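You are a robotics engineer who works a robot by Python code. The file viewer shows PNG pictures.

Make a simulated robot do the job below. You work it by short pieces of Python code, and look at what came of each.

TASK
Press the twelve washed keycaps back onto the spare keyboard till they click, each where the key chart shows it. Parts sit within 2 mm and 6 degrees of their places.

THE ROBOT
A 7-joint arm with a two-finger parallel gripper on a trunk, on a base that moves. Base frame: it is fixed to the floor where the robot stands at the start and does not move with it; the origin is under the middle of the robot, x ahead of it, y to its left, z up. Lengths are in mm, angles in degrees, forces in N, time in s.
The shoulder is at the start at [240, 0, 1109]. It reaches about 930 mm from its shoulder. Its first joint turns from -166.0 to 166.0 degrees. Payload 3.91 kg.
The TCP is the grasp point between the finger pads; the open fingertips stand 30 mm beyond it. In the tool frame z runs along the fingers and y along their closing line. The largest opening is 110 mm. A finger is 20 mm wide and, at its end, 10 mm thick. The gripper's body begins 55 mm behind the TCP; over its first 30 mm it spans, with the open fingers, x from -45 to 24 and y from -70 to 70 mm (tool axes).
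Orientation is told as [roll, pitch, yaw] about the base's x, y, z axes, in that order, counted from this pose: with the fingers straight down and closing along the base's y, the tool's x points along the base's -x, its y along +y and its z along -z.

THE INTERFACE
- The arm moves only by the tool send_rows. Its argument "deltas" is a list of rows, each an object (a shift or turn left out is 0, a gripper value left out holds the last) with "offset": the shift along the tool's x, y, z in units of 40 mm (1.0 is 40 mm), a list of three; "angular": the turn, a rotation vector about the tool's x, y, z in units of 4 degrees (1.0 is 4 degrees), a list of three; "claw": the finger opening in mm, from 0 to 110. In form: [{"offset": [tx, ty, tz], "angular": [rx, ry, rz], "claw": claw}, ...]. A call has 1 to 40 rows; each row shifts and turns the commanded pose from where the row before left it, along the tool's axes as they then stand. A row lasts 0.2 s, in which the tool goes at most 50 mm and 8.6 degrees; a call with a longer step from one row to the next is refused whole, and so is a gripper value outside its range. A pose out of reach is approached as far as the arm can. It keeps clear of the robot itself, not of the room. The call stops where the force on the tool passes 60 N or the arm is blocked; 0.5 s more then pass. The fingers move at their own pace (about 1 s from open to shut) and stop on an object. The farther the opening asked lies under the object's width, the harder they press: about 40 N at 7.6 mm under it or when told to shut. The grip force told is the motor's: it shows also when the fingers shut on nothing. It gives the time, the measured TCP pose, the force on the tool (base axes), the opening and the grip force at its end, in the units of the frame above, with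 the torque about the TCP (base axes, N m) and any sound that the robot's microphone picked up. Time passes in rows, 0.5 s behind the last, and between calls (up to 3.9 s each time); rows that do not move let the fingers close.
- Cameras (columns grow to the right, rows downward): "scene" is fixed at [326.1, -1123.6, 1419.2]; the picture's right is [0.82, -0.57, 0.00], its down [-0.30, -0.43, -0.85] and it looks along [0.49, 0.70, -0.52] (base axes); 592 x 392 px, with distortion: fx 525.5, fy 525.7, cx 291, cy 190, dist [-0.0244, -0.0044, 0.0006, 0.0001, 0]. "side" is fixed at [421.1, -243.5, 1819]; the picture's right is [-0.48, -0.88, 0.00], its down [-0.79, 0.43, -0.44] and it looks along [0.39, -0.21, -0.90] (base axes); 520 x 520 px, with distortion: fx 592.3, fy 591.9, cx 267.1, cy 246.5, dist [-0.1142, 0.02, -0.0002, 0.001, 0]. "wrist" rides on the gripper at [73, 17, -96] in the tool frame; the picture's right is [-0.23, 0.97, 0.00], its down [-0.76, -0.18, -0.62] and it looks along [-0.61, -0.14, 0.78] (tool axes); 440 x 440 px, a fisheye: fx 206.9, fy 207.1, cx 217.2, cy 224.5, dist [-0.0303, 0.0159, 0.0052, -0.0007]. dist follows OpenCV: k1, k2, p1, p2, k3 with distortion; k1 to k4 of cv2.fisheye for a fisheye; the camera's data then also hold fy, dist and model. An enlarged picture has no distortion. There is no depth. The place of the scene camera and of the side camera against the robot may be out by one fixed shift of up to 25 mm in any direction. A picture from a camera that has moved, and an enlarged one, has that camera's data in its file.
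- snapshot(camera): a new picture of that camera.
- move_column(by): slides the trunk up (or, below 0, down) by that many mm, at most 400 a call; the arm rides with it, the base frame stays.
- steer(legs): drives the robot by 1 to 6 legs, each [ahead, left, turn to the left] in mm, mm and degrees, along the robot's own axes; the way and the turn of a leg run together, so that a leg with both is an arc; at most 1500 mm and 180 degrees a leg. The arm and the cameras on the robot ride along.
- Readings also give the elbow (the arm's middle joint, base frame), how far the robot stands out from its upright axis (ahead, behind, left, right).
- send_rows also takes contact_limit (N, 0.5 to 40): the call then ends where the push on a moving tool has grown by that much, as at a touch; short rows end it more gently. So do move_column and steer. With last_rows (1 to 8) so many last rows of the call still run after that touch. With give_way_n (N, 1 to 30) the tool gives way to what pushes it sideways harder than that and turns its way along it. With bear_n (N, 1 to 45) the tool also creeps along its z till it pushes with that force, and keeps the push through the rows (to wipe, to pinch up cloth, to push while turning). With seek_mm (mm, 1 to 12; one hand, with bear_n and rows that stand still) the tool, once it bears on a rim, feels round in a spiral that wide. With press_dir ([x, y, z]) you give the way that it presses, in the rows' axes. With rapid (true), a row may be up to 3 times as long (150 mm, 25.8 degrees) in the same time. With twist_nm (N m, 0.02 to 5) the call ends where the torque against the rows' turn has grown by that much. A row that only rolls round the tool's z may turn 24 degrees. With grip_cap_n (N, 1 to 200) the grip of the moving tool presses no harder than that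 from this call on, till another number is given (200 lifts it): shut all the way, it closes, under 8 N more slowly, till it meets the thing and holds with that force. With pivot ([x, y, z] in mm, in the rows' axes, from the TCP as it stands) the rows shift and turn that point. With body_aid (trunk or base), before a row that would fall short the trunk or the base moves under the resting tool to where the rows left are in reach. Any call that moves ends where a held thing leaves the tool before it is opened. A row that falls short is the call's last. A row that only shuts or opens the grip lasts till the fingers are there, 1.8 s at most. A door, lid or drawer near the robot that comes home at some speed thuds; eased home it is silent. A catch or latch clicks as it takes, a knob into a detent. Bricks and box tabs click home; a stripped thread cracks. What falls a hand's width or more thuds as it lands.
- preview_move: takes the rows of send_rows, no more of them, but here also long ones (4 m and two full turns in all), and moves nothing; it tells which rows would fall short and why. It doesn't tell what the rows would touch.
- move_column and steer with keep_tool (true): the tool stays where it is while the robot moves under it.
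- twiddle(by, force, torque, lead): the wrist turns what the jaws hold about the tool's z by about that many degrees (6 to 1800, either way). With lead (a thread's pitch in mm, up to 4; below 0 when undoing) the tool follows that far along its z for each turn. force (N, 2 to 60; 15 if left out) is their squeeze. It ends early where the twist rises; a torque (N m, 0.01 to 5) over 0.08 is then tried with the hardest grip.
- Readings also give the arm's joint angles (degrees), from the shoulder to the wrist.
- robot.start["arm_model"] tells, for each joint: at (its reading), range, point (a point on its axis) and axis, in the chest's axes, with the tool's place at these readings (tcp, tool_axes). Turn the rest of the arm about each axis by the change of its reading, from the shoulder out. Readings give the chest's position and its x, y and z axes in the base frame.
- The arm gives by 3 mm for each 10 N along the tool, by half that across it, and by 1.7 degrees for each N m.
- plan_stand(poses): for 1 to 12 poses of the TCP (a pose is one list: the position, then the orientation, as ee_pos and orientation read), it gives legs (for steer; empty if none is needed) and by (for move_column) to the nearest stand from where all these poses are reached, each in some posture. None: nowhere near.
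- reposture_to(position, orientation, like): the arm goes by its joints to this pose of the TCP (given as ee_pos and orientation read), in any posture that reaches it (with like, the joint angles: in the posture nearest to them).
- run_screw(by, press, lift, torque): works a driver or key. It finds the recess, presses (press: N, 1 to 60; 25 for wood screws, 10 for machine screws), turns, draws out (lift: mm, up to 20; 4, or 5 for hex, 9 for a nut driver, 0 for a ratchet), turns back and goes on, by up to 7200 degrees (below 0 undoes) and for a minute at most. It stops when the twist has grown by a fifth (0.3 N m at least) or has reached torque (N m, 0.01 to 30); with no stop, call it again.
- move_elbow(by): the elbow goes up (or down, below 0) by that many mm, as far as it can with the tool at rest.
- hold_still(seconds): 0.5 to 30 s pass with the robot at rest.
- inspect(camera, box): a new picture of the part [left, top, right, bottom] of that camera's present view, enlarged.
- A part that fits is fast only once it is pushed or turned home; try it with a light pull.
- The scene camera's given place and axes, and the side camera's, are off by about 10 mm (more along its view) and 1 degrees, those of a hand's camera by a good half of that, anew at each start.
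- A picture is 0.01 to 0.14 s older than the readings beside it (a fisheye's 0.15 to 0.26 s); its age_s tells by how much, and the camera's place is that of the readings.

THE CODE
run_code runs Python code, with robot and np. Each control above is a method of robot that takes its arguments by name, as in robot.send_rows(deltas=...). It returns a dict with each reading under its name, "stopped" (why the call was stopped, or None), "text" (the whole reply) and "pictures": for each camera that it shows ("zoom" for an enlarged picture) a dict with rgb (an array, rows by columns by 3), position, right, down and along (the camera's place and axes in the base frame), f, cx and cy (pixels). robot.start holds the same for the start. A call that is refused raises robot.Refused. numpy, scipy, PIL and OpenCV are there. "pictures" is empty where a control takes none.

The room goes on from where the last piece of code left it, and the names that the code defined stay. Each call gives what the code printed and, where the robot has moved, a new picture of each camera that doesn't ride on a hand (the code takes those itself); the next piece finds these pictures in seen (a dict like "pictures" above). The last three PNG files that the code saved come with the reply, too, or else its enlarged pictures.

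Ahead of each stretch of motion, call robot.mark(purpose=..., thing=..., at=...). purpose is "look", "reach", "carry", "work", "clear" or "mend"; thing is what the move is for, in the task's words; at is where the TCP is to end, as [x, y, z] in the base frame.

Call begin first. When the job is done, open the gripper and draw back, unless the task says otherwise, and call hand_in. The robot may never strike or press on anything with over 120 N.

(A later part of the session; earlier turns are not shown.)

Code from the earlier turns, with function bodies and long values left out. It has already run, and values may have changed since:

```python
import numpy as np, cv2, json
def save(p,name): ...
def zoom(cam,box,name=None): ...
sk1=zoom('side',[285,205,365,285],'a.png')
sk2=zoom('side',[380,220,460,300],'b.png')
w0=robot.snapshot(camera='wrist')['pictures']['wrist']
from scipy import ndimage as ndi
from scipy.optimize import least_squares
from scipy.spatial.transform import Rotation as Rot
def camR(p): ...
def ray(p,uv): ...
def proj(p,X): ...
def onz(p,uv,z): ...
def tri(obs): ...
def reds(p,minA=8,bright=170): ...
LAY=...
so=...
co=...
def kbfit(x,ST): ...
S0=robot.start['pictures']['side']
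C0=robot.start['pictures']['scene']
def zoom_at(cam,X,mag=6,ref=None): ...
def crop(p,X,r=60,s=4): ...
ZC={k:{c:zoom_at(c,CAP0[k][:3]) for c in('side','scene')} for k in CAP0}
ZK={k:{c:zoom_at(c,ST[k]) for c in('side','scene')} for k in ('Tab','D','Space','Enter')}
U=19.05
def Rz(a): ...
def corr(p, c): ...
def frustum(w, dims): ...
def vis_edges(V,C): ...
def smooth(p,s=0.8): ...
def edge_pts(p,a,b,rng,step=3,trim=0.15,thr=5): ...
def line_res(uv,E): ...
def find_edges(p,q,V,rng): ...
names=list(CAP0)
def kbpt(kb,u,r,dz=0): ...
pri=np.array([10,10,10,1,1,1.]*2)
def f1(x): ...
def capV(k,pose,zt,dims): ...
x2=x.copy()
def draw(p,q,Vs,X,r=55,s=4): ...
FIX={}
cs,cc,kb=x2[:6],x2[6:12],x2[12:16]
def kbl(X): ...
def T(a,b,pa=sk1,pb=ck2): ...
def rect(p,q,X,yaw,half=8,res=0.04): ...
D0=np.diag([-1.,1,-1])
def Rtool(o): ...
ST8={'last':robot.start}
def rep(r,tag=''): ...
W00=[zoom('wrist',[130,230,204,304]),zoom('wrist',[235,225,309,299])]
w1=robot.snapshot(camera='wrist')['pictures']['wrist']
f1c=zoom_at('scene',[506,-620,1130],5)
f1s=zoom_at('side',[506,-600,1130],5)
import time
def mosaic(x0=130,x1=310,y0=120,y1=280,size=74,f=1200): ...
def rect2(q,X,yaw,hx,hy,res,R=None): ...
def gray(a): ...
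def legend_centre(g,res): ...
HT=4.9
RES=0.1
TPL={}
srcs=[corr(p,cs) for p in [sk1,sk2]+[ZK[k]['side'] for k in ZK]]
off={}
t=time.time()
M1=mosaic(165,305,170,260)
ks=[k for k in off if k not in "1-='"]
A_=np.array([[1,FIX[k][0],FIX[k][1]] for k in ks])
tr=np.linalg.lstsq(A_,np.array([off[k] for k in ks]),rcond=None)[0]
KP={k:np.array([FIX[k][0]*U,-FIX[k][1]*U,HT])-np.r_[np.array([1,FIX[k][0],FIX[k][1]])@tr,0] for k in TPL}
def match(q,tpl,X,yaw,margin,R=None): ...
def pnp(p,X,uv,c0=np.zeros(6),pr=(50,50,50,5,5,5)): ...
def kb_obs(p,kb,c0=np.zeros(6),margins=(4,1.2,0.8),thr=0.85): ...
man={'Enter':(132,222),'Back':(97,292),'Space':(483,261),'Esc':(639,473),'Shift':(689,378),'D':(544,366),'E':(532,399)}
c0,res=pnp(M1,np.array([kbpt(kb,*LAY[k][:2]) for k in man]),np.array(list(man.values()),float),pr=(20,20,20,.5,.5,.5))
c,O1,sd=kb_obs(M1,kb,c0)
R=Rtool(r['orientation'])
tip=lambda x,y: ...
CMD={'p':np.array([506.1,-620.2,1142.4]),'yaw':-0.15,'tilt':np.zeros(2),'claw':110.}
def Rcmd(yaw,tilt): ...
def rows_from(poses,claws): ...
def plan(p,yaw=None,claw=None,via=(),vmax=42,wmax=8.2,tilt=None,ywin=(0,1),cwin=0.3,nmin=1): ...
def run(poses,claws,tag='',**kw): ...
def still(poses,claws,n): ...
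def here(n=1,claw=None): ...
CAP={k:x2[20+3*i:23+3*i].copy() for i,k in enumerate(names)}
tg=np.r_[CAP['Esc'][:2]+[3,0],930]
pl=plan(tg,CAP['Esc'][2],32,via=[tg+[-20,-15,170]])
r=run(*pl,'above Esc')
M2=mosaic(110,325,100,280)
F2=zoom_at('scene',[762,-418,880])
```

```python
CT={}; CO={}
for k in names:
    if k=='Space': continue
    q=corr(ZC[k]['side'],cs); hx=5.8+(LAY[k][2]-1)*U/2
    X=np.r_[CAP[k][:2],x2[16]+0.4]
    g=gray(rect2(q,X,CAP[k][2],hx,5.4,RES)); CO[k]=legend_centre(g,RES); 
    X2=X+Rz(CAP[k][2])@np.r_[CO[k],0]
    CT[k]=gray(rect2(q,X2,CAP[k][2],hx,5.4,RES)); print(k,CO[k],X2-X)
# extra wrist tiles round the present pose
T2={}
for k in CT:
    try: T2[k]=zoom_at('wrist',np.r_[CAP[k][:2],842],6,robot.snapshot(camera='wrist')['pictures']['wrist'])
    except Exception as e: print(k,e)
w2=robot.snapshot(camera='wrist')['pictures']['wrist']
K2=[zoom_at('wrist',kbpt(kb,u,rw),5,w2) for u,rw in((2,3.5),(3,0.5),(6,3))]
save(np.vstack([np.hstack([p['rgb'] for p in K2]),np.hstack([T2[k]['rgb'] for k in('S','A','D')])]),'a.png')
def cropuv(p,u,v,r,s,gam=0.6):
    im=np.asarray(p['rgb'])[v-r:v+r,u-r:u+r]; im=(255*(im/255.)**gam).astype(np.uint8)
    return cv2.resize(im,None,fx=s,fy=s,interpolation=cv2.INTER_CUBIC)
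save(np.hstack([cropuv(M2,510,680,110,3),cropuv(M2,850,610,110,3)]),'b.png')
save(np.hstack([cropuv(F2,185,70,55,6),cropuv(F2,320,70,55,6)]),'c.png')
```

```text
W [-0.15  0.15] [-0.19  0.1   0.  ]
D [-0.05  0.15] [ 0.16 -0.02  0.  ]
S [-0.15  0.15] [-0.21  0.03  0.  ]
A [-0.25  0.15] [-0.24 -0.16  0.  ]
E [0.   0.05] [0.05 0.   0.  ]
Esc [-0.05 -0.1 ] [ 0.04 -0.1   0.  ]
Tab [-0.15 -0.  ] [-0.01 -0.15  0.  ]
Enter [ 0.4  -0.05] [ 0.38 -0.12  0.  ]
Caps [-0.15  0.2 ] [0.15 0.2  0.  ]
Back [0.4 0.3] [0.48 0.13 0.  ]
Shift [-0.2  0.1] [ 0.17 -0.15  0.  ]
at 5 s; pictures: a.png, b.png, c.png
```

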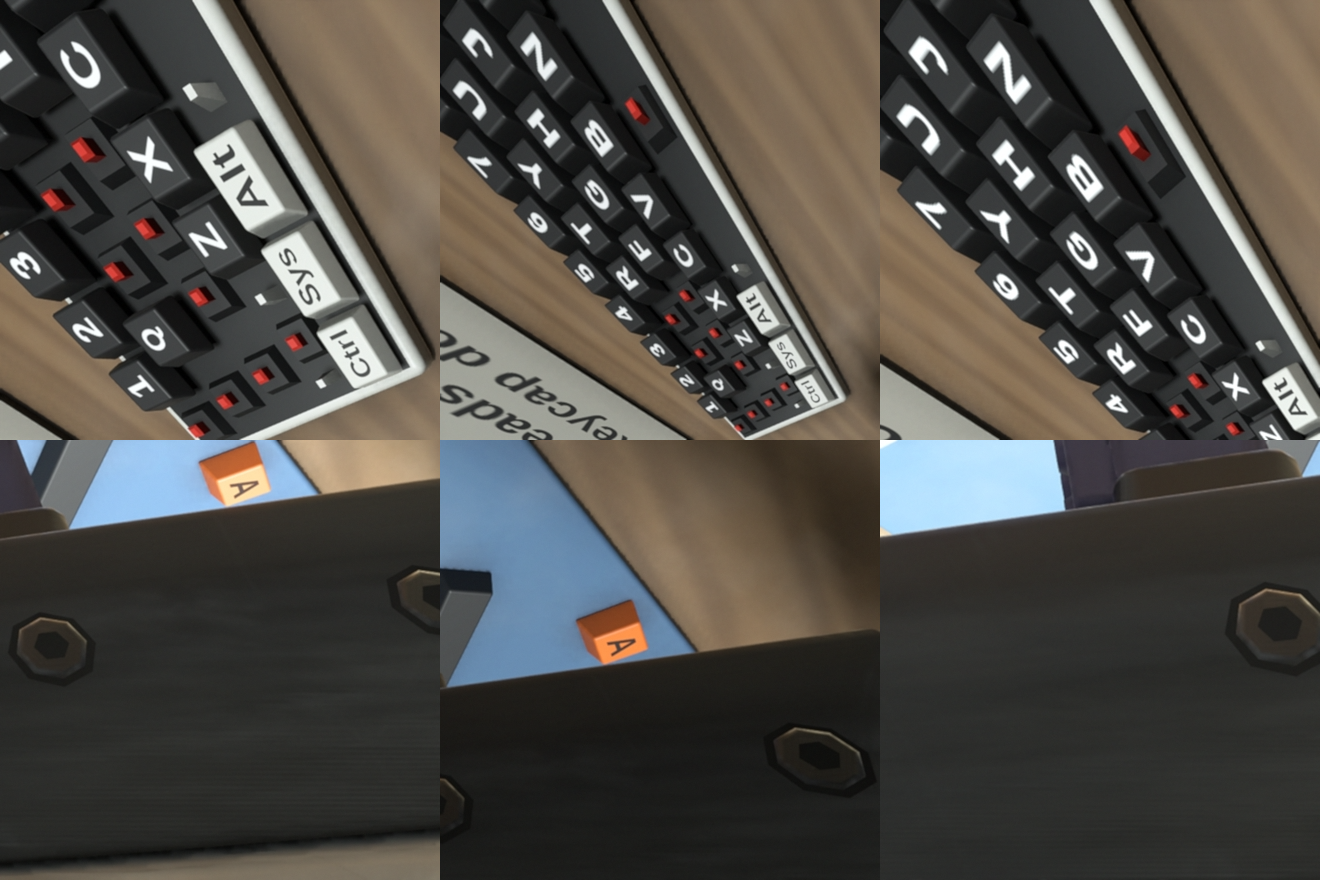

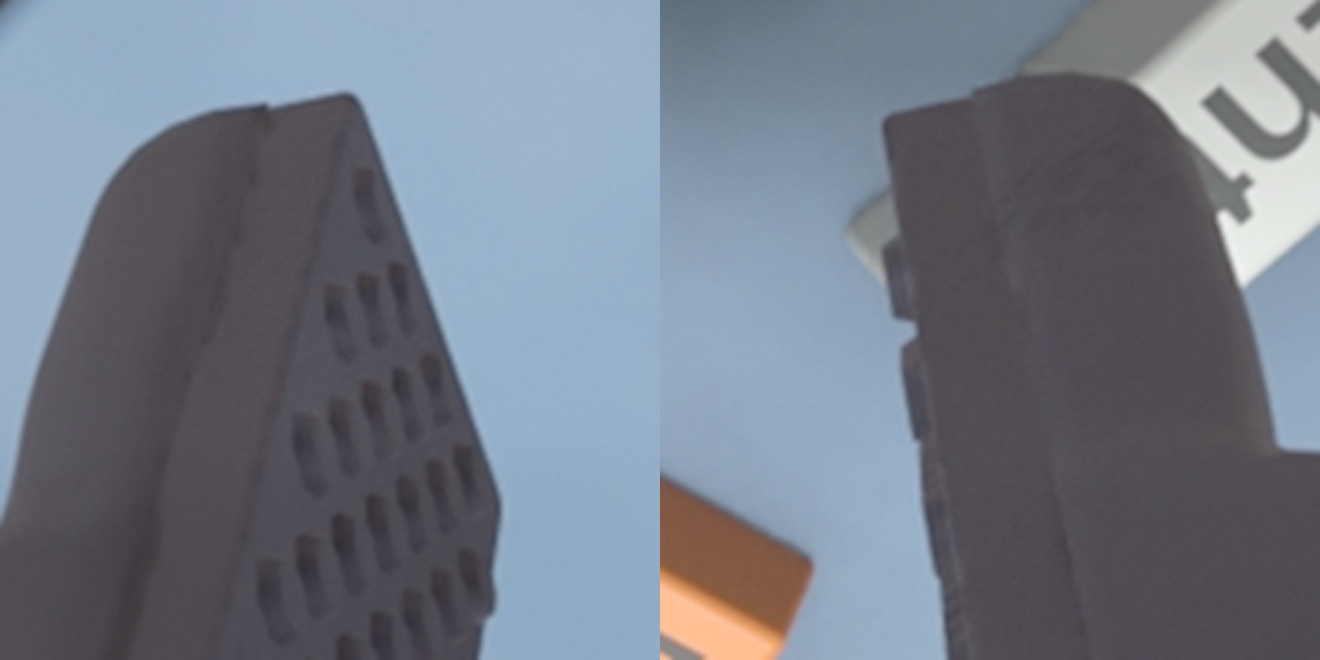

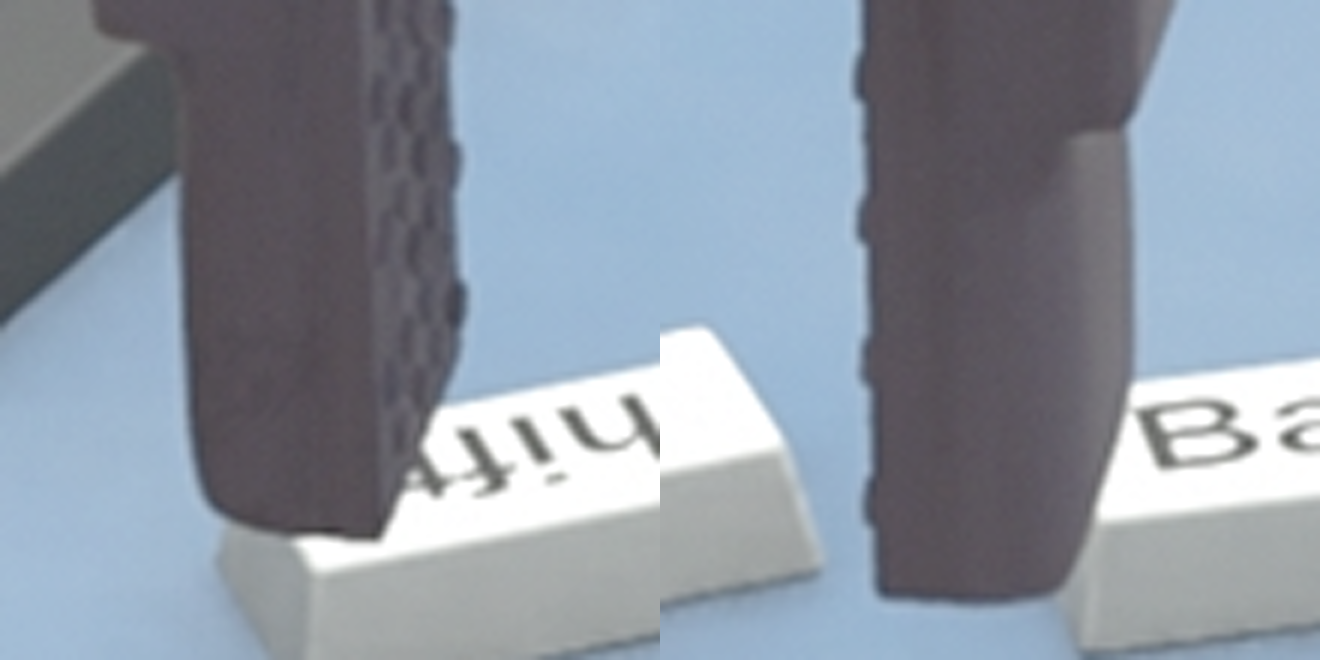

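```python
Rm=Rot.from_matrix([camR(w)@Rtool(rr['orientation']) for w,rr in((w0,robot.start),(w1,M1['read']),(w2,M2['read']))]).mean().as_matrix()
print(Rm, Rtool(M2['read']['orientation']).T@(w2['position']-M2['read']['ee_pos']))
pm=np.array([73.2,16.9,-95.6])
def ortho(R): u,_,v=np.linalg.svd(R); return u@v
def toolpose(p):
    R=ortho(camR(p)).T@Rm; return p['position']-R@pm,R
def wcam(p,m,n):
    # m: mount correction in tool axes; n: correction of the tool pose (base axes, about the TCP)
    t,R=toolpose(p); R=Rot.from_rotvec(np.radians(n[3:])).as_matrix()@R; t=t+n[:3]
    A=R@Rot.from_rotvec(np.radians(m[3:])).as_matrix()@Rm.T
    q=dict(p); q['position']=t+R@(pm+m[:3]); q['right'],q['down'],q['along']=A.T; q['tcp']=t;q['Rt']=R
    return q
def all_obs(q,kb,CAPs,zc,mg,thr=0.85,ht=0):
    O={}
    for k in TPL:
        if k in "',.;-": continue
        m=match(q,TPL[k],kb[:3]+Rz(kb[3])@KP[k]+[0,0,ht],kb[3],mg)
        if m and m[1]>thr: O['k',k]=m[0]
    for k in CAPs:
        if k not in CT: continue
        m=match(q,CT[k],np.r_[CAPs[k][:2],zc],CAPs[k][2],mg)
        if m and m[1]>thr: O['c',k]=m[0]
    return O
def X_of(key,kb,CAPs,zc,ht=0):
    t,k=key
    if t=='k': return kb[:3]+Rz(kb[3])@KP[k]+[0,0,ht]
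    if t=='s': return kbpt(kb,*LAY[k][:2])
    return np.r_[CAPs[k][:2],zc]
zc=x2[16]+0.4
OBS=[]  # (cam id, picture, obs)
for p in [sk1,sk2]+[ZK[k]['side'] for k in ZK]+[ZC[k]['side'] for k in('W','S','A','E','Back')]: OBS.append(('side',p,all_obs(corr(p,cs),kb,CAP,zc,1.5)))
for p in [ZK[k]['scene'] for k in ZK]+[ZC[k]['scene'] for k in('W','S','A','E','Back')]: OBS.append(('scene',p,all_obs(corr(p,cc),kb,CAP,zc,1.5,0.8)))
for k in LAY: OBS+= [('side',so[k][0],{('s',k):np.array(so[k][1])}),('scene',co[k][0],{('s',k):np.array(co[k][1])})]
OBS.append((1,M1,all_obs(corr(M1,c),kb,CAP,zc,1.5)))
c2,res=pnp(M2,np.array([np.r_[CAP[k][:2],zc] for k in('Esc','E','Back')]+[kbpt(kb,.625,4,HT)]),np.array([(690,458),(730,725),(712,962),(35,285)],float),pr=(10,10,10,.5,.5,.5)); print(c2,res)
for mg in(4,2,1.2):
    oo=[(p,all_obs(corr(p,c2),kb,CAP,zc,mg)) for p in [M2,T2['A']]+K2]
    rr=least_squares(lambda c:np.concatenate([(proj(corr(p,c),[X_of(k,kb,CAP,zc) for k in O])-np.array(list(O.values()))).ravel() for p,O in oo if O]),c2,loss='soft_l1'); c2=rr.x; print(c2,[len(O) for p,O in oo],rr.fun.std())
OBS+=[(2,p,O) for p,O in oo]
for p in W00: OBS.append((0,p,all_obs(corr(p,c),kb,CAP,zc,4,0.8)))
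print([(a,len(O)) for a,p,O in OBS if len(O)!=1])
WP={0:w0,1:w1,2:w2}
TIPS=[(2,M2,2,(1,-1),32,(518.2,600.4)),(2,M2,2,(-1,-1),32,(566.4,735.4)),(2,M2,2,(1,1),32,(813.7,538.0)),('scene',F2,2,(1,1),32,(193.1,104.6)),('scene',F2,2,(-1,1),32,(206.4,72.9)),('scene',F2,2,(1,-1),32,(300.6,114.2)),('scene',f1c,1,(1,1),110,(108,130)),('scene',f1c,1,(-1,1),110,(185,110))]
CN=list(CT)
def unpack(x):
    d=dict(cs=x[:6],cc=x[6:12],m=x[12:18],kb=x[18:22],ht=x[22],zc=x[23],tip=x[24:27])
    d['cap']={k:np.r_[x[27+2*i:29+2*i],CAP[k][2]] for i,k in enumerate(CN)}
    d['n']={w:x[49+6*i:55+6*i] for i,w in enumerate(WP)}
    return d
def cam_of(a,p,d): return corr(p,d['cs']) if a=='side' else corr(p,d['cc']) if a=='scene' else wcam(p,d['m'],d['n'][a])
def fBA(x,parts=False):
    d=unpack(x); r=[x[:12]/pri,d['m']/[5,5,5,.6,.6,.6],(d['tip']-[10,0,30])/[1,1,0.01]]
    r+=[n/[.5,.5,.5,.12,.12,.12] for n in d['n'].values()]
    for a,p,O in OBS:
        if O: r.append((proj(cam_of(a,p,d),[X_of(k,d['kb'],d['cap'],d['zc'],d['ht']) for k in O])-np.array(list(O.values()))).ravel()/0.4)
    for a,p,w,(sx,sy),gap,uv in TIPS:
        q=cam_of(w,WP[w],d); X=q['tcp']+q['Rt']@[sx*d['tip'][0],sy*(gap/2+d['tip'][1]),d['tip'][2]]
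        r.append((proj(cam_of(a,p,d),X)[0]-uv)/1.0)
    return r if parts else np.concatenate(r)
xb=np.r_[cs,cc,np.zeros(6),kb,0,zc,10,0,30,np.concatenate([CAP[k][:2] for k in CN]),np.zeros(18)]
def solveBA(xb):
    rr=least_squares(fBA,xb,loss='soft_l1',x_scale='jac',max_nfev=40); d=unpack(rr.x)
    sd=np.sqrt(np.diag(np.linalg.inv(rr.jac.T@rr.jac)))
    for k in('cs','cc','m','kb','ht','zc','tip','n'): print(k,d[k])
    print('sd',sd[12:27],'rms',rr.fun.std()); print(np.array(fBA(rr.x,True)[-len(TIPS):]).ravel())
    return rr.x,d
xb,B=solveBA(xb); print(B['cap'])
q=wcam(M2,B['m'],B['n'][2]); print(q['tcp'],Rot.from_matrix(q['Rt']@D0).as_euler('xyz',degrees=True), q['Rt'].T@(np.r_[B['cap']['Esc'][:2],B['zc']]-q['tcp']))
```

```text
[[-0.23  0.97 -0.  ]
 [-0.76 -0.18 -0.62]
 [-0.61 -0.14  0.78]] [ 73.82  17.03 -96.36]
[-1.16  5.77  1.28 -0.81 -0.13 -0.58] [[ 3.35 -0.96]
 [-0.17 -0.08]
 [-1.47  0.2 ]
 [-0.06  0.54]]
[-1.    5.01  1.98 -0.71  0.03 -0.4 ] [2, 1, 8, 21, 13] 0.18473129369738336
[-1.1   5.03  1.93 -0.72 -0.   -0.4 ] [2, 1, 9, 23, 16] 0.18355727283244244
[-1.09  5.04  1.94 -0.72 -0.   -0.4 ] [2, 1, 9, 23, 16] 0.18177964876295402
[('side', 16), ('side', 19), ('side', 9), ('side', 22), ('side', 21), ('side', 13), ('side', 2), ('side', 3), ('side', 2), ('side', 6), ('side', 4), ('scene', 13), ('scene', 25), ('scene', 23), ('scene', 10), ('scene', 3), ('scene', 5), ('scene', 4), ('scene', 7), ('scene', 7), (1, 44), (2, 2), (2, 9), (2, 23), (2, 16), (0, 21)]
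cs [ 3.05  4.6  -6.31 -0.22  0.05  0.01]
cc [ 4.13 -8.72 -0.02 -0.71  0.31 -0.3 ]
m [-4.71  1.19  2.58  0.62  0.32  0.31]
kb [ 855.06 -545.38  848.01 -126.82]
ht 0.30354285100084805
zc 839.4936442922616
tip [ 9.6   1.08 30.  ]
n {0: array([-2.65,  1.57,  0.36,  0.  ,  0.06, -0.03]), 1: array([-4.03,  0.96,  2.2 ,  0.05,  0.27, -0.15]), 2: array([-2.76, -0.11,  1.26, -0.04,  0.18, -0.01])}
sd [0.35 0.32 0.39 0.09 0.12 0.19 3.74 0.69 1.07 0.19 0.05 1.07 0.12 0.1  0.01] rms 0.7632933224523436
[-0.19  1.05  0.69  1.39 -0.43 -0.06 -0.39  1.49 -0.89  1.53  0.73  0.91  0.67  1.23 -0.38  0.21]
{'W': array([ 909.55, -204.12,   16.25]), 'D': array([ 905.55, -256.92, -115.1 ]), 'S': array([ 831.73, -176.1 ,   36.98]), 'A': array([ 770.62, -223.18,   64.99]), 'E': array([ 801.35, -385.92,  -88.88]), 'Esc': array([ 762.77, -419.21,   46.84]), 'Tab': array([ 781.59, -180.38,   84.3 ]), 'Enter': array([ 754.6 , -377.43,  -10.52]), 'Caps': array([ 857.19, -424.48,  -74.16]), 'Back': array([ 854.03, -355.08,  -21.67]), 'Shift': array([ 808.75, -326.99,  166.04])}
[ 762.24 -420.73  931.36] [ 0.27  0.51 46.54] [-2.28  0.23 91.85]
at 5 s; pictures: none, as the robot has not moved
```

```python
def gn(f,x,it=6,h=1e-3):
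    for _ in range(it):
        r0=f(x); J=np.stack([(f(x+h*e)-r0)/h for e in np.eye(len(x))],1); dx=-np.linalg.lstsq(J,r0,rcond=None)[0]; x=x+dx
        if np.abs(dx).max()<0.01: break
    return x,J,f(x)
def solveBA(xb):
    x,J,r=gn(fBA,xb); d=unpack(x); sd=np.sqrt(np.diag(np.linalg.inv(J.T@J)))
    for k in('cs','cc','m','kb','ht','zc','tip'): print(k,d[k])
    for k,v in d['n'].items(): print(' n',k,v)
    print('sd',sd[12:27],'rms',r.std(),'max',np.abs(r).max()); print(np.array(fBA(x,True)[-len(TIPS):]).ravel())
    return x,d
xb,B=solveBA(xb)
print([(a,len(O),round(float(rr.std()),1)) for (a,p,O),rr in zip([o for o in OBS if o[2]],fBA(xb,True)[3+len(WP):]) ])
q=wcam(M2,B['m'],B['n'][2]); print(q['tcp'],Rot.from_matrix(q['Rt']@D0).as_euler('xyz',degrees=True), q['Rt'].T@(np.r_[B['cap']['Esc'][:2],B['zc']]-q['tcp']))
```

```text
cs [ 8.9  -0.17 -5.43 -0.04  0.31  0.44]
cc [ 12.53 -11.28  -2.68  -0.67   0.31   0.11]
m [-5.21  0.59  2.73  0.55  0.5  -0.05]
kb [ 858.84 -544.04  846.01 -126.4 ]
ht 0.34378907086839516
zc 837.5684219930008
tip [ 9.57  0.98 30.  ]
 n 0 [ 0.08  0.04 -0.1  -0.06 -0.   -0.03]
 n 1 [-0.07 -0.33  0.35 -0.01  0.06 -0.08]
 n 2 [-0.06  0.32 -0.24  0.07  0.04  0.02]
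sd [0.23 0.21 0.26 0.07 0.07 0.11 0.37 0.56 0.41 0.1  0.04 0.41 0.08 0.08 0.01] rms 0.5327908047833367 max 3.1762838891860667
[ 0.11 -0.18  0.01  0.79 -0.46  0.45 -0.58  0.54 -0.72  0.57 -0.15  0.2   0.02  0.73 -1.06 -0.3 ]
[('side', 16, 0.2), ('side', 19, 0.3), ('side', 9, 0.2), ('side', 22, 0.2), ('side', 21, 0.4), ('side', 13, 0.3), ('side', 2, 0.2), ('side', 3, 0.1), ('side', 2, 0.2), ('side', 6, 0.2), ('side', 4, 0.2), ('scene', 13, 0.4), ('scene', 25, 0.5), ('scene', 23, 0.4), ('scene', 10, 0.9), ('scene', 3, 0.2), ('scene', 5, 0.3), ('scene', 4, 0.2), ('scene', 7, 0.4), ('scene', 7, 0.4), ('side', 1, 0.4), ('scene', 1, 0.7), ('side', 1, 0.9), ('scene', 1, 0.6), ('side', 1, 0.1), ('scene', 1, 0.3), ('side', 1, 0.3), ('scene', 1, 0.5), ('side', 1, 0.5), ('scene', 1, 0.0), ('side', 1, 0.6), ('scene', 1, 0.3), ('side', 1, 0.1), ('scene', 1, 0.8), ('side', 1, 1.3), ('scene', 1, 0.2), ('side', 1, 0.0), ('scene', 1, 0.0), ('side', 1, 0.1), ('scene', 1, 1.8), ('side', 1, 1.5), ('scene', 1, 0.6), ('side', 1, 0.5), ('scene', 1, 3.1), (1, 44, 0.3), (2, 2, 0.1), (2, 1, 0.1), (2, 9, 0.2), (2, 23, 0.2), (2, 16, 0.3), (0, 21, 0.2), (0, 1, 0.2)]
[ 764.95 -420.31  929.86] [ 0.24  0.34 46.57] [-2.34  0.25 92.28]
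at 5 s; pictures: none, as the robot has not moved
```

```python
DIM=np.array([14.0,17.35,8.74])
def refit_caps():
    out={}
    for k in names:
        ps=np.r_[B['cap'][k][:2] if k in B['cap'] else CAP[k][:2]+B['cap']['D'][:2]-CAP['D'][:2],CAP[k][2]+0.5]
        cams=[corr(ZC[k]['side'],B['cs']),corr(ZC[k]['scene'],B['cc'])]
        for rng in(4,2.5):
            E=[find_edges(ZC[k][c],q,capV(k,ps,B['zc']-0.45,DIM),rng) for c,q in zip(('side','scene'),cams)]
            rr=least_squares(lambda s:np.concatenate([line_res(proj(q,capV(k,s,B['zc']-0.45,DIM)),e) for q,e in zip(cams,E)]),ps,loss='soft_l1'); ps=rr.x
        out[k]=ps; print(k,ps,(ps[:2]-B['cap'][k][:2]) if k in B['cap'] else '',round(rr.fun.std(),2))
    return out
CAP=refit_caps()
def eul(R): return Rot.from_matrix(R@D0).as_euler('xyz',degrees=True)
def tilt_of(R):
    z=-R[:,2]; return np.degrees([-z[1],z[0]])
def yaw_of(R,near=None):
    y=np.degrees(np.arctan2(-R[1,0],-R[0,0])); near=CMD['yaw'] if near is None else near
    return near+(y-near+180)%360-180
ONMAT=set(names)
def locate(pics,margins=(3,1.2),verbose=True):
    n=np.zeros(6); caps={k:np.r_[B['cap'][k][:2],CAP[k][2]] for k in ONMAT if k in CT}
    for mg in margins:
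        oo=[(p,all_obs(wcam(p,B['m'],n),B['kb'],caps,B['zc'],mg,0.88,B['ht'])) for p in pics]
        oo=[(p,O) for p,O in oo if O]
        if not oo: break
        Xs=[np.array([X_of(k,B['kb'],caps,B['zc'],B['ht']) for k in O]) for p,O in oo]
        def fr(n): return np.concatenate([(proj(wcam(p,B['m'],n),X)-np.array(list(O.values())))/max(0.25,0.45*p['f']/1200) for (p,O),X in zip(oo,Xs)])
        w=np.ones(sum(len(X) for X in Xs))
        for _ in range(3):
            n,J,rs=gn(lambda n:np.r_[n/[.6,.6,.6,.12,.12,.12],(fr(n)*w[:,None]).ravel()],n,3); e=np.linalg.norm(fr(n),axis=1); w=1/np.sqrt(1+(e/2)**2)
    q=wcam(pics[0],B['m'],n); q['n']=n; q['oo']=oo
    if verbose: print(' located: N',sum(len(O) for p,O in oo),'err',round(float(np.median(e)),2) if oo else None,'n',n,'tcp',q['tcp'],'yaw %.2f'%yaw_of(q['Rt']),'tilt',tilt_of(q['Rt']),'tcp-cmd',q['tcp']-CMD['p'])
    return q
def wide(): return [zoom('wrist',[a,b,a+110,b+110]) for a,b in((50,90),(50,180),(285,70),(285,160),(165,50))]
VIEWS=[]
def look():
    pics=[mosaic(125,310,125,275)]+wide(); q=locate(pics); VIEWS.append((pics,q)); return q
q=locate([M2,T2['A']]+K2)
tgt=np.r_[CAP['Esc'][:2],B['zc']+30-2.5]
pc=CMD['p']+(tgt-q['tcp'])
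robot.mark(purpose='reach',thing='Esc keycap',at=tgt.tolist())
r=run(*plan(pc,CMD['yaw']+CAP['Esc'][2]-yaw_of(q['Rt']),24,via=[pc+[0,0,30]],vmax=22,tilt=-0.7*tilt_of(q['Rt']),cwin=0),'at Esc')
q=look(); print(q['Rt'].T@(np.r_[CAP['Esc'][:2],B['zc']]-q['tcp']))
save(q,'a.png'); F3=zoom_at('scene',[762,-418,850]); save(F3,'b.png')
```

```text
W [ 911.17 -202.29   16.77] [ 0.14 -0.05] 0.37
D [ 907.17 -255.1  -114.74] [-0.2   0.02] 0.32
S [ 833.2  -174.74   37.43] [ 0.13 -0.01] 0.4
A [ 772.48 -222.16   65.49] [0.19 0.17] 0.39
E [ 803.91 -385.05  -88.41] [-0.15 -0.08] 0.32
Esc [ 765.65 -418.55   47.39] [-0.07  0.02] 0.43
Tab [ 783.13 -179.21   84.78] [0.11 0.17] 0.59
Enter [ 756.83 -376.87  -10.02] [-0.47 -0.08] 0.39
Caps [ 859.83 -423.41  -73.8 ] [-0.28 -0.32] 0.55
Back [ 856.07 -353.98  -21.38] [-0.45 -0.25] 0.84
Shift [ 810.89 -325.85  166.56] [-0.2  0.1] 0.46
Space [ 834.31 -252.62 -151.83]  0.56
 located: N 51 err 0.63 n [-0.1   0.32 -0.25  0.06  0.02  0.03] tcp [ 764.9  -420.3   929.85] yaw 46.58 tilt [-0.08  0.38] tcp-cmd [ 0.22 -1.89 -0.15]
at Esc t 7.0 pos [765.4, -417.4, 864.7] ori [-0.2, 0.0, 47.7] F [0.0, -0.2, 0.2] T [0.01, 0.01, 0.0] gap 24.1 grip 0.0 stop None {"joints allow a turn about the tool's z of": [120.0, -220.0], 'cmd': [765.44, -416.65, 865.22, 47.65]}
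 located: N 4 err 0.34 n [ 0.83 -2.3  -0.8   0.06 -0.04 -0.1 ] tcp [ 766.19 -418.74  863.83] yaw 47.57 tilt [-0.23 -0.26] tcp-cmd [ 0.75 -2.09 -1.4 ]
[ 0.22  0.69 26.26]
at 7 s; pictures: scene, side, a.png, b.png
```

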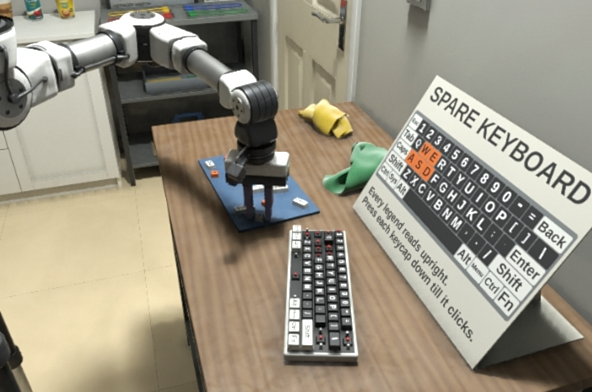

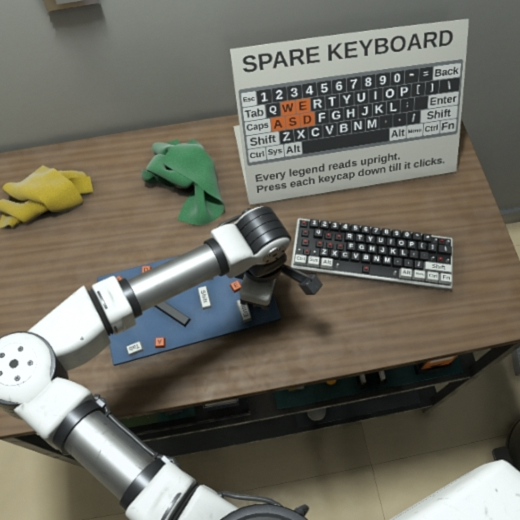

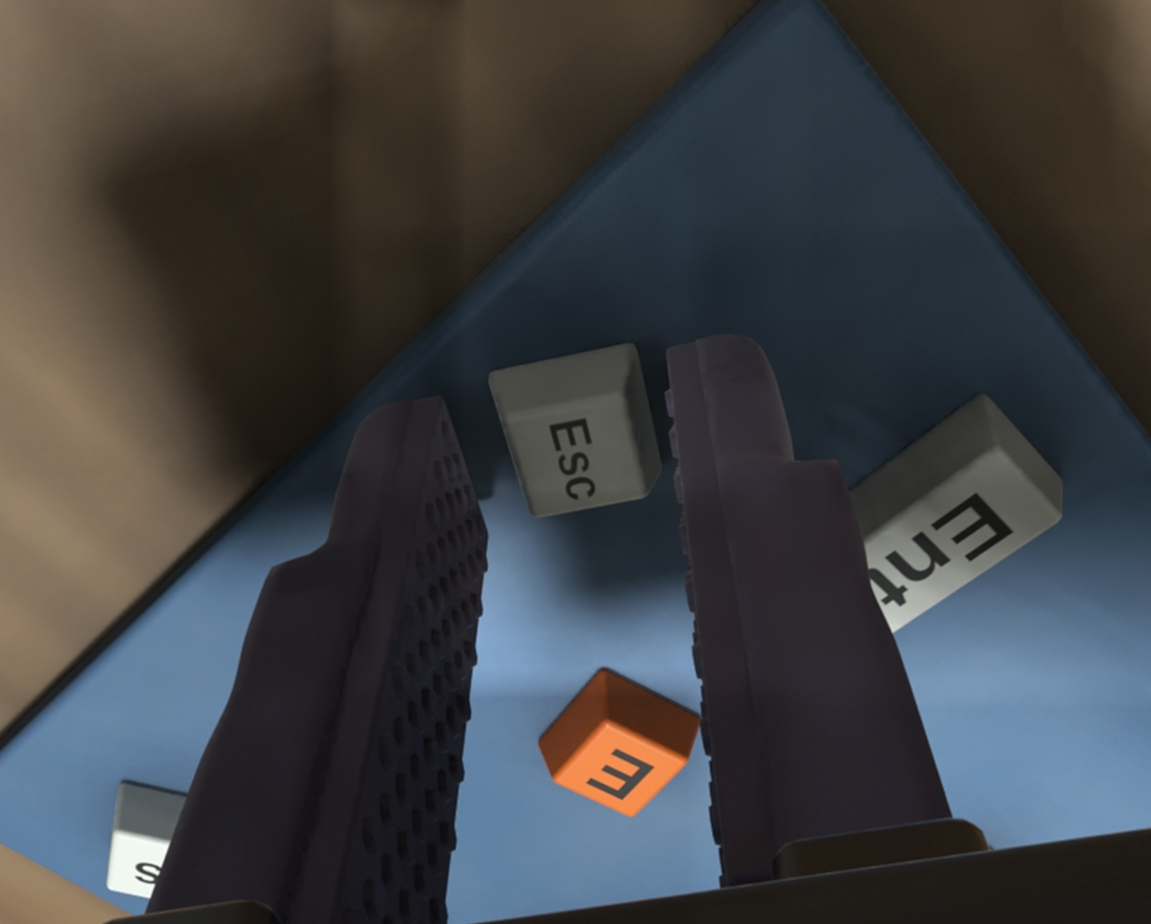

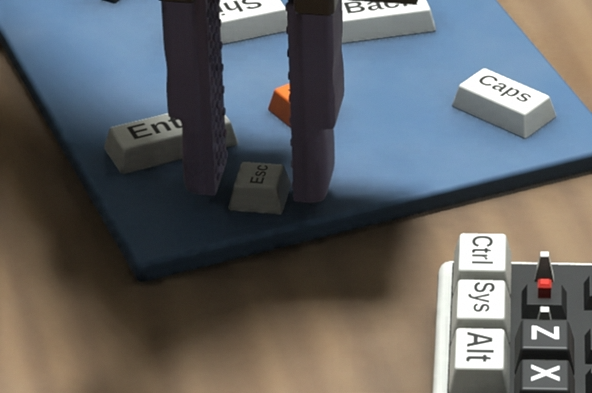

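```python
def tips(q,gap): return np.array([q['tcp']+q['Rt']@[sx*B['tip'][0],sy*(gap/2+B['tip'][1]),30] for sx,sy in((1,1),(1,-1),(-1,1),(-1,-1))])
def show(cam,X,pts=(),Vs=(),r=80,s=5,gam=0.5):
    im,o=crop(cam,X,r,s); im=(255*(im/255.)**gam).astype(np.uint8)
    for P in pts:
        uv=(proj(cam,P)[0]-o+0.5)*s-0.5; cv2.drawMarker(im,tuple(np.round(uv).astype(int)),(0,255,0),cv2.MARKER_CROSS,10,1)
    for V in Vs:
        uv=(proj(cam,V)-o+0.5)*s-0.5
        for i,j in vis_edges(V,cam['position']): cv2.line(im,tuple(np.round(uv[i]).astype(int)),tuple(np.round(uv[j]).astype(int)),(255,255,0),1,cv2.LINE_AA)
    return im
def sc(X,mag=6): return corr(zoom_at('scene',X,mag,corr(C0,B['cc'])),B['cc'])
def sd_(X,mag=6): return corr(zoom_at('side',X,mag,corr(S0,B['cs'])),B['cs'])
X=np.r_[CAP['Esc'][:2],B['zc']]; V=capV('Esc',CAP['Esc'],B['zc']-0.45,DIM)
save(np.hstack([show(corr(F3,B['cc']),X,tips(q,24),[V],70,5),show(q,X,tips(q,24),[V],175,2)]),'a.png')
print([(list(O)) for p,O in q['oo']])
save(np.hstack([p['rgb'] for p in VIEWS[-1][0][1:4]]),'b.png')
print([p['f'] for p in VIEWS[-1][0]])
```

```text
[[('c', 'Esc'), ('c', 'E')], [('k', 'Ctrl'), ('k', 'Sys')]]
[1200, 415.7, 525.3, 229.6, 486.1, 506.6]
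at 7 s; pictures: a.png, b.png
```

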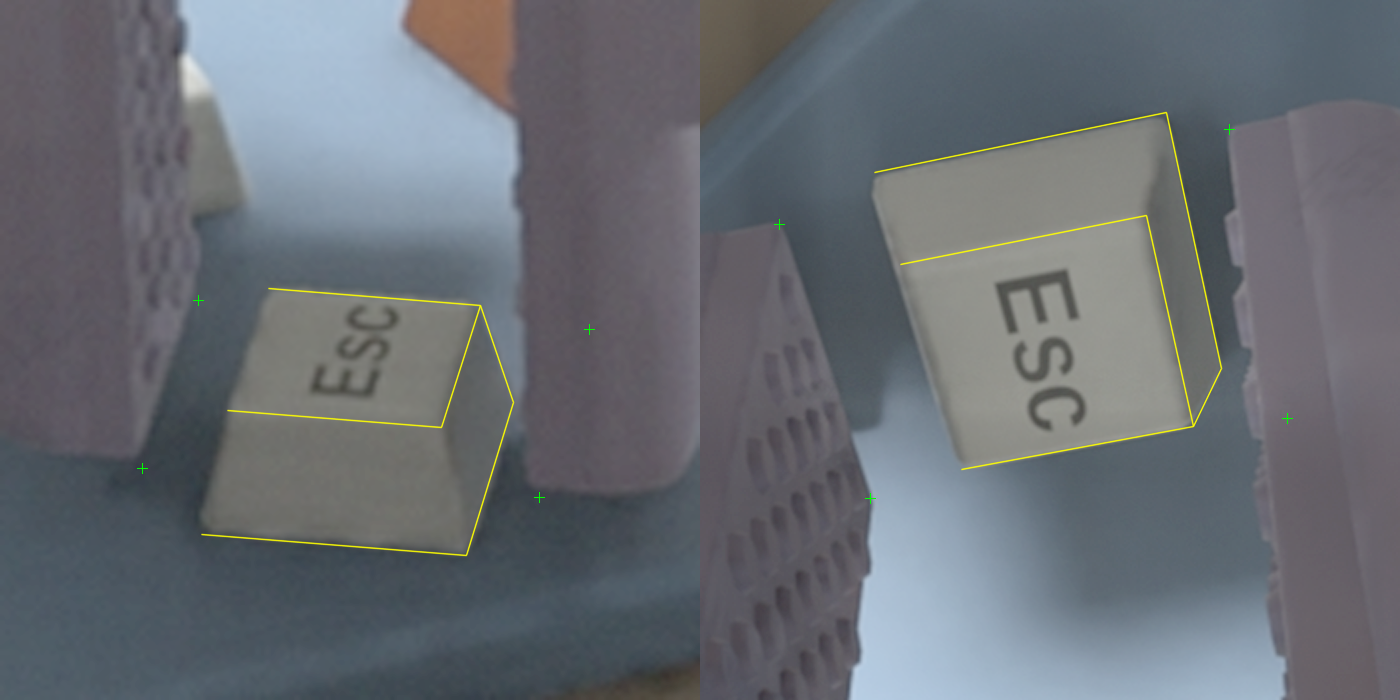

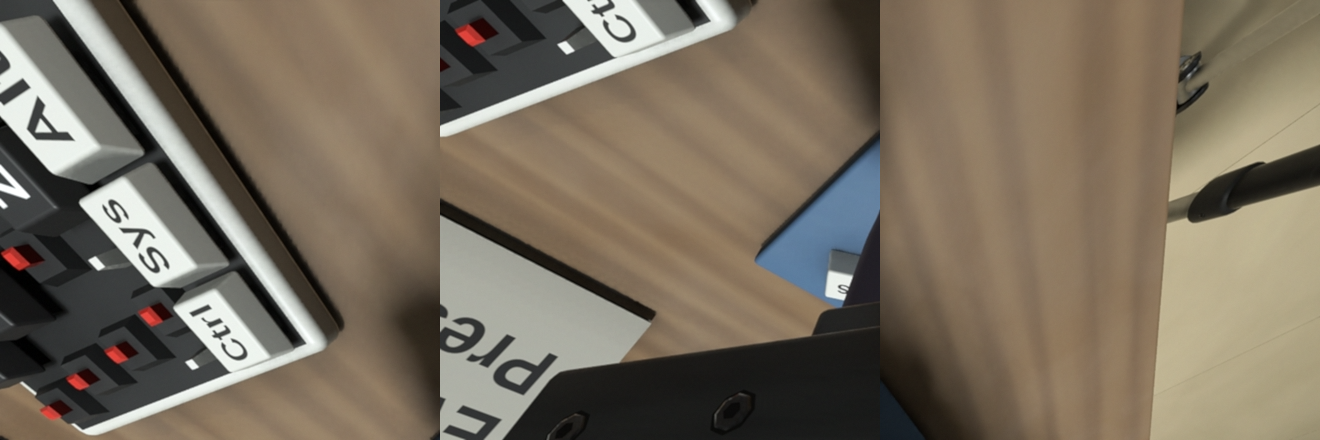

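```python
_,o=crop(corr(F3,B['cc']),X,70,5); o=np.array(o); cv=lambda a,o,s:tuple((np.array(a)+.5)/s-.5+o)
_,ow=crop(q,X,175,2); ow=np.array(ow)
M3=VIEWS[-1][0][0]; WP[3]=M3
TIPS+=[('scene',F3,3,(1,1),24,cv((137,456),o,5)),('scene',F3,3,(1,-1),24,cv((528,486),o,5)),(3,M3,3,(1,-1),24,cv((781-700,223),ow,2)),(3,M3,3,(1,1),24,cv((1229-700,127),ow,2)),(3,M3,3,(-1,-1),24,cv((871-700,496),ow,2))]
ex=[zoom('wrist',[a,b,a+74,b+74]) for a,b in((30,110),(30,160),(70,130),(10,140),(20,80))]
q2=locate(VIEWS[-1][0]+ex)
OBS+=[(3,p,O) for p,O in q2['oo']]
xb,B=solveBA(np.r_[xb,q2['n']])
q=wcam(M3,B['m'],B['n'][3]); print(q['tcp'],eul(q['Rt']), q['Rt'].T@(np.r_[B['cap']['Esc'][:2],B['zc']]-q['tcp']))
print([p['position'] for p in VIEWS[-1][0]+ex])
M3b=mosaic(125,310,125,275)
for k in('Esc','E'):
    print([match(wcam(p,B['m'],B['n'][3]),CT[k],np.r_[B['cap'][k][:2],B['zc']],CAP[k][2],1.5) for p in(M3,M3b)])
```

```text
located: N 20 err 0.41 n [ 0.82 -2.42 -0.69  0.17  0.06 -0.04] tcp [ 766.17 -418.87  863.93] yaw 47.64 tilt [-0.12 -0.16] tcp-cmd [ 0.74 -2.21 -1.29]
cs [ 8.28  0.19 -5.69 -0.04  0.31  0.59]
cc [ 14.25 -11.23  -2.79  -0.68   0.31   0.26]
m [-5.38  0.19  3.17  0.49  0.47 -0.19]
kb [ 859.07 -542.64  845.81 -126.25]
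ht 0.3442172842740298
zc 837.3669115240739
tip [ 9.54  0.88 30.  ]
 n 0 [-0.18  0.12  0.05 -0.12  0.02 -0.02]
 n 1 [ 0.09 -0.1   0.41 -0.03  0.07 -0.04]
 n 2 [-0.41  1.36 -0.02  0.    0.02  0.04]
 n 3 [ 0.45 -1.35 -0.43  0.11  0.05 -0.03]
sd [0.19 0.18 0.22 0.06 0.06 0.09 0.31 0.42 0.34 0.09 0.04 0.35 0.06 0.05 0.01] rms 0.5497556378624132 max 3.189784581029471
[ 0.65 -0.79  0.19  0.36 -0.34  0.42 -0.74 -0.23 -0.78 -0.06 -0.95 -0.58 -0.03  0.65 -1.25 -0.27  0.65  1.39  1.29  1.37 -0.51 -0.25  0.17  1.07
 -0.21  0.49]
[ 765.8 -417.8  864.2] [-0.25  0.02 47.65] [-0.17  0.51 26.83]
[array([ 703.2, -458.7,  960.2]), array([ 703.2, -458.7,  960.2]), array([ 703.2, -458.7,  960.2]), array([ 703.2, -458.7,  960.2]), array([ 703.2, -458.7,  960.2]), array([ 703.2, -458.7,  960.2]), array([ 703.2, -458.7,  960.2]), array([ 703.2, -458.7,  960.2]), array([ 703.2, -458.7,  960.2]), array([ 703.2, -458.7,  960.2]), array([ 703.2, -458.7,  960.2])]
[(array([576.23, 459.71]), np.float32(0.97905207), array([ 0., -0.,  0.])), (array([576.23, 459.73]), np.float32(0.971669), array([ 0.01, -0.  ,  0.  ]))]
[(array([618.88, 774.21]), np.float32(0.995879), array([-0.04, -0.01,  0.  ])), (array([618.89, 774.22]), np.float32(0.99584913), array([-0.05, -0.01,  0.  ]))]
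at 7 s; pictures: 139_zoom.png, 140_zoom.png, 141_zoom.png
```

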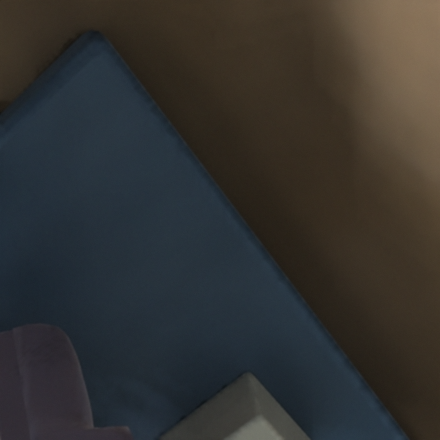

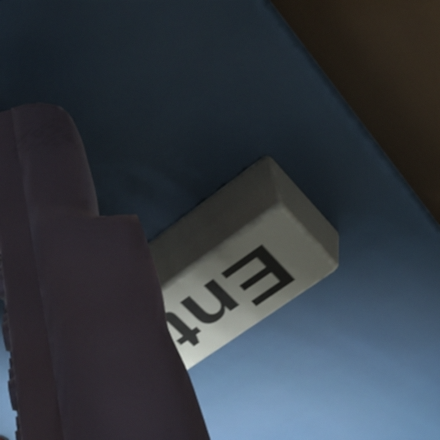

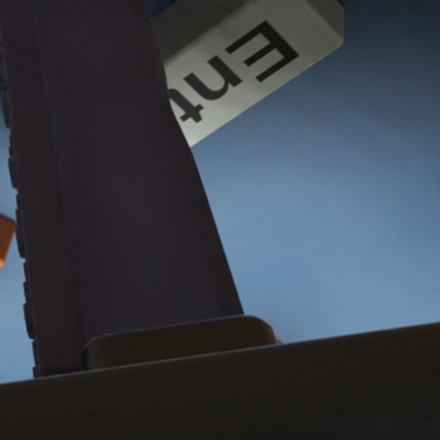

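```python
NPR=np.array([.9,.9,.5,.12,.12,.15])
def fBA(x,parts=False):
    d=unpack(x); r=[x[:12]/pri,d['m']/[5,5,5,.6,.6,.6],(d['tip']-[10,0,30])/[1,1,0.01]]
    r+=[n/NPR for n in d['n'].values()]
    for a,p,O in OBS:
        if O: r.append((proj(cam_of(a,p,d),[X_of(k,d['kb'],d['cap'],d['zc'],d['ht']) for k in O])-np.array(list(O.values()))).ravel()/0.3)
    for a,p,w,(sx,sy),gap,uv in TIPS:
        q=cam_of(w,WP[w],d); X=q['tcp']+q['Rt']@[sx*d['tip'][0],sy*(gap/2+d['tip'][1]),d['tip'][2]]
        r.append((proj(cam_of(a,p,d),X)[0]-uv)/1.0)
    return r if parts else np.concatenate(r)
xb,B=solveBA(xb); CAP=refit_caps()
q=wcam(M3,B['m'],B['n'][3]); print(q['tcp'],q['Rt'].T@(np.r_[B['cap']['Esc'][:2],B['zc']]-q['tcp']))
def locate(pics,margins=(4,1.2),verbose=True):
    n=np.zeros(6); caps={k:np.r_[B['cap'][k][:2],CAP[k][2]] for k in ONMAT if k in CT}
    for mg in margins:
        oo=[(p,all_obs(wcam(p,B['m'],n),B['kb'],caps,B['zc'],mg,0.88,B['ht'])) for p in pics]
        oo=[(p,O) for p,O in oo if O]
        if not oo: break
        Xs=[np.array([X_of(k,B['kb'],caps,B['zc'],B['ht']) for k in O]) for p,O in oo]
        def fr(n): return np.concatenate([(proj(wcam(p,B['m'],n),X)-np.array(list(O.values())))/max(0.3,0.45*p['f']/1200) for (p,O),X in zip(oo,Xs)])
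        w=np.ones(sum(len(X) for X in Xs))
        for _ in range(4):
            n,J,rs=gn(lambda n:np.r_[n/NPR,(fr(n)*w[:,None]).ravel()],n,3); e=np.linalg.norm(fr(n),axis=1); w=1/np.sqrt(1+(e/2)**2)
    q=wcam(pics[0],B['m'],n); q['n']=n; q['oo']=oo
    if verbose: print(' located: N',sum(len(O) for p,O in oo),'err',round(float(np.median(e)),2) if oo else None,'n',n,'tcp',q['tcp'],'yaw %.2f'%yaw_of(q['Rt']),'tilt',tilt_of(q['Rt']),'tcp-cmd',q['tcp']-CMD['p'])
    return q
def wide(): return [zoom('wrist',[a,b,a+90,b+90]) for a,b in((60,90),(55,165),(15,130),(290,80),(290,155),(335,130),(125,55),(205,55))]
def legend_pose(q,k,X,yaw,margin=3):
    # pose of a cap's legend on the level plane through X: position, yaw, score
    X=X.copy(); best=None
    for dy in(0,-4,4,-8,8):
        m=match(q,CT[k],X,yaw+dy,margin)
        if m and(best is None or m[1]>best[0][1]): best=(m,yaw+dy)
    if best is None: return None
    m,yaw=best; X=X+Rz(yaw)@m[2]
    for st in(2,1.5):
        ms=[match(q,CT[k],X,yaw+d,0.8) for d in(-st,0,st)]
        if all(ms):
            s=[a[1] for a in ms]; yaw+=np.clip(0.5*(s[0]-s[2])/(s[0]-2*s[1]+s[2])*st,-st,st)
    m=match(q,CT[k],X,yaw,0.8)
    if m is None: return None
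    return X+Rz(yaw)@m[2],yaw,m[1],m[0]
def stereo(q,k,X,yaw,margin=3):
    s=sc(X); a=legend_pose(q,k,X,yaw,margin); b=legend_pose(s,k,X,yaw,margin)
    if a is None or b is None: print(' stereo failed',a,b); return None,s
    P,e=tri([(q,a[3]),(s,b[3])]); print(' cap',k,P,'miss %.2f'%e[0],'yaw %.1f %.1f'%(a[1],b[1]),'score %.2f %.2f'%(a[2],b[2]),'in tool',q['Rt'].T@(P-q['tcp']),'uv',a[3])
    return P,s
stereo(q,'Esc',np.r_[B['cap']['Esc'][:2],B['zc']],CAP['Esc'][2])
robot.mark(purpose='reach',thing='Esc keycap',at=CMD['p'].tolist())
r=run(*here(1,0),'grip',grip_cap_n=10)
ONMAT.discard('Esc')
q=look(); P,s=stereo(q,'Esc',np.r_[B['cap']['Esc'][:2],B['zc']],CAP['Esc'][2])
save(np.hstack([show(s,P,r=70,s=5),show(q,P,r=175,s=2)]),'a.png')
```

```text
cs [ 8.08 -0.08 -5.61 -0.04  0.31  0.63]
cc [ 14.79 -11.57  -2.73  -0.67   0.32   0.31]
m [-5.33  0.18  3.15  0.5   0.46 -0.23]
kb [ 859.08 -542.56  845.87 -126.21]
ht 0.3452201288195158
zc 837.4357003187268
tip [ 9.55  0.88 30.  ]
 n 0 [-0.23  0.22 -0.02 -0.14  0.02 -0.05]
 n 1 [ 0.13 -0.2   0.44 -0.03  0.07 -0.05]
 n 2 [-0.49  1.4   0.01  0.    0.02  0.04]
 n 3 [ 0.4  -1.33 -0.41  0.11  0.05 -0.02]
sd [0.19 0.19 0.21 0.06 0.06 0.11 0.5  0.66 0.33 0.11 0.03 0.33 0.06 0.05 0.01] rms 0.6928155510265613 max 4.229296466477119
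[ 0.68 -0.88  0.15  0.4  -0.33  0.59 -0.81 -0.17 -0.79 -0.03 -1.04 -0.48 -0.26  0.68 -1.38 -0.24  0.74  1.49  1.36  1.5  -0.48 -0.31  0.18  1.21
 -0.26  0.55]
W [ 910.23 -200.64   16.96] [ 0.14 -0.05] 0.38
D [ 906.41 -253.45 -114.54] [-0.2   0.02] 0.32
S [ 832.17 -173.35   37.63] [ 0.13 -0.01] 0.4
A [ 771.61 -220.97   65.69] [0.19 0.17] 0.39
E [ 803.6  -383.75  -88.21] [-0.14 -0.1 ] 0.32
Esc [ 765.45 -417.38   47.58] [-0.08  0.03] 0.43
Tab [ 782.11 -177.99   84.98] [0.11 0.17] 0.59
Enter [ 756.49 -375.73   -9.83] [-0.47 -0.08] 0.38
Caps [ 859.65 -421.92  -73.6 ] [-0.28 -0.32] 0.55
Back [ 855.65 -352.51  -21.18] [-0.44 -0.25] 0.84
Shift [ 810.38 -324.53  166.75] [-0.2  0.1] 0.47
Space [ 833.55 -251.22 -151.64]  0.56
[ 765.76 -417.78  864.21] [-0.13  0.53 26.77]
 cap Esc [ 765.44 -417.47  837.62] miss 0.01 yaw 47.7 47.8 score 0.98 0.95 in tool [-0.02  0.56 26.59] uv [576.25 459.7 ]
grip t 8.3 pos [765.2, -418.3, 866.1] ori [-0.3, 0.0, 47.7] F [0.0, 0.3, 3.1] T [0.02, 0.0, 0.02] gap 13.8 grip 7.1 stop None {'mean force': [-0.23, 0.12, 0.8], "joints allow a turn about the tool's z of": [120.0, -220.0], 'cmd': [765.44, -416.65, 865.22, 47.65]}
 located: N 8 err 0.34 n [-0.19  0.38 -1.26  0.11 -0.02  0.05] tcp [ 765.46 -417.6   865.25] yaw 47.67 tilt [-0.16 -0.22] tcp-cmd [ 0.03 -0.94  0.03]
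 cap Esc [ 765.68 -417.44  837.44] miss 0.01 yaw 47.7 48.0 score 0.92 0.87 in tool [-0.25  0.08 27.81] uv [572.78 456.63]
at 8 s; pictures: scene, side, a.png
```

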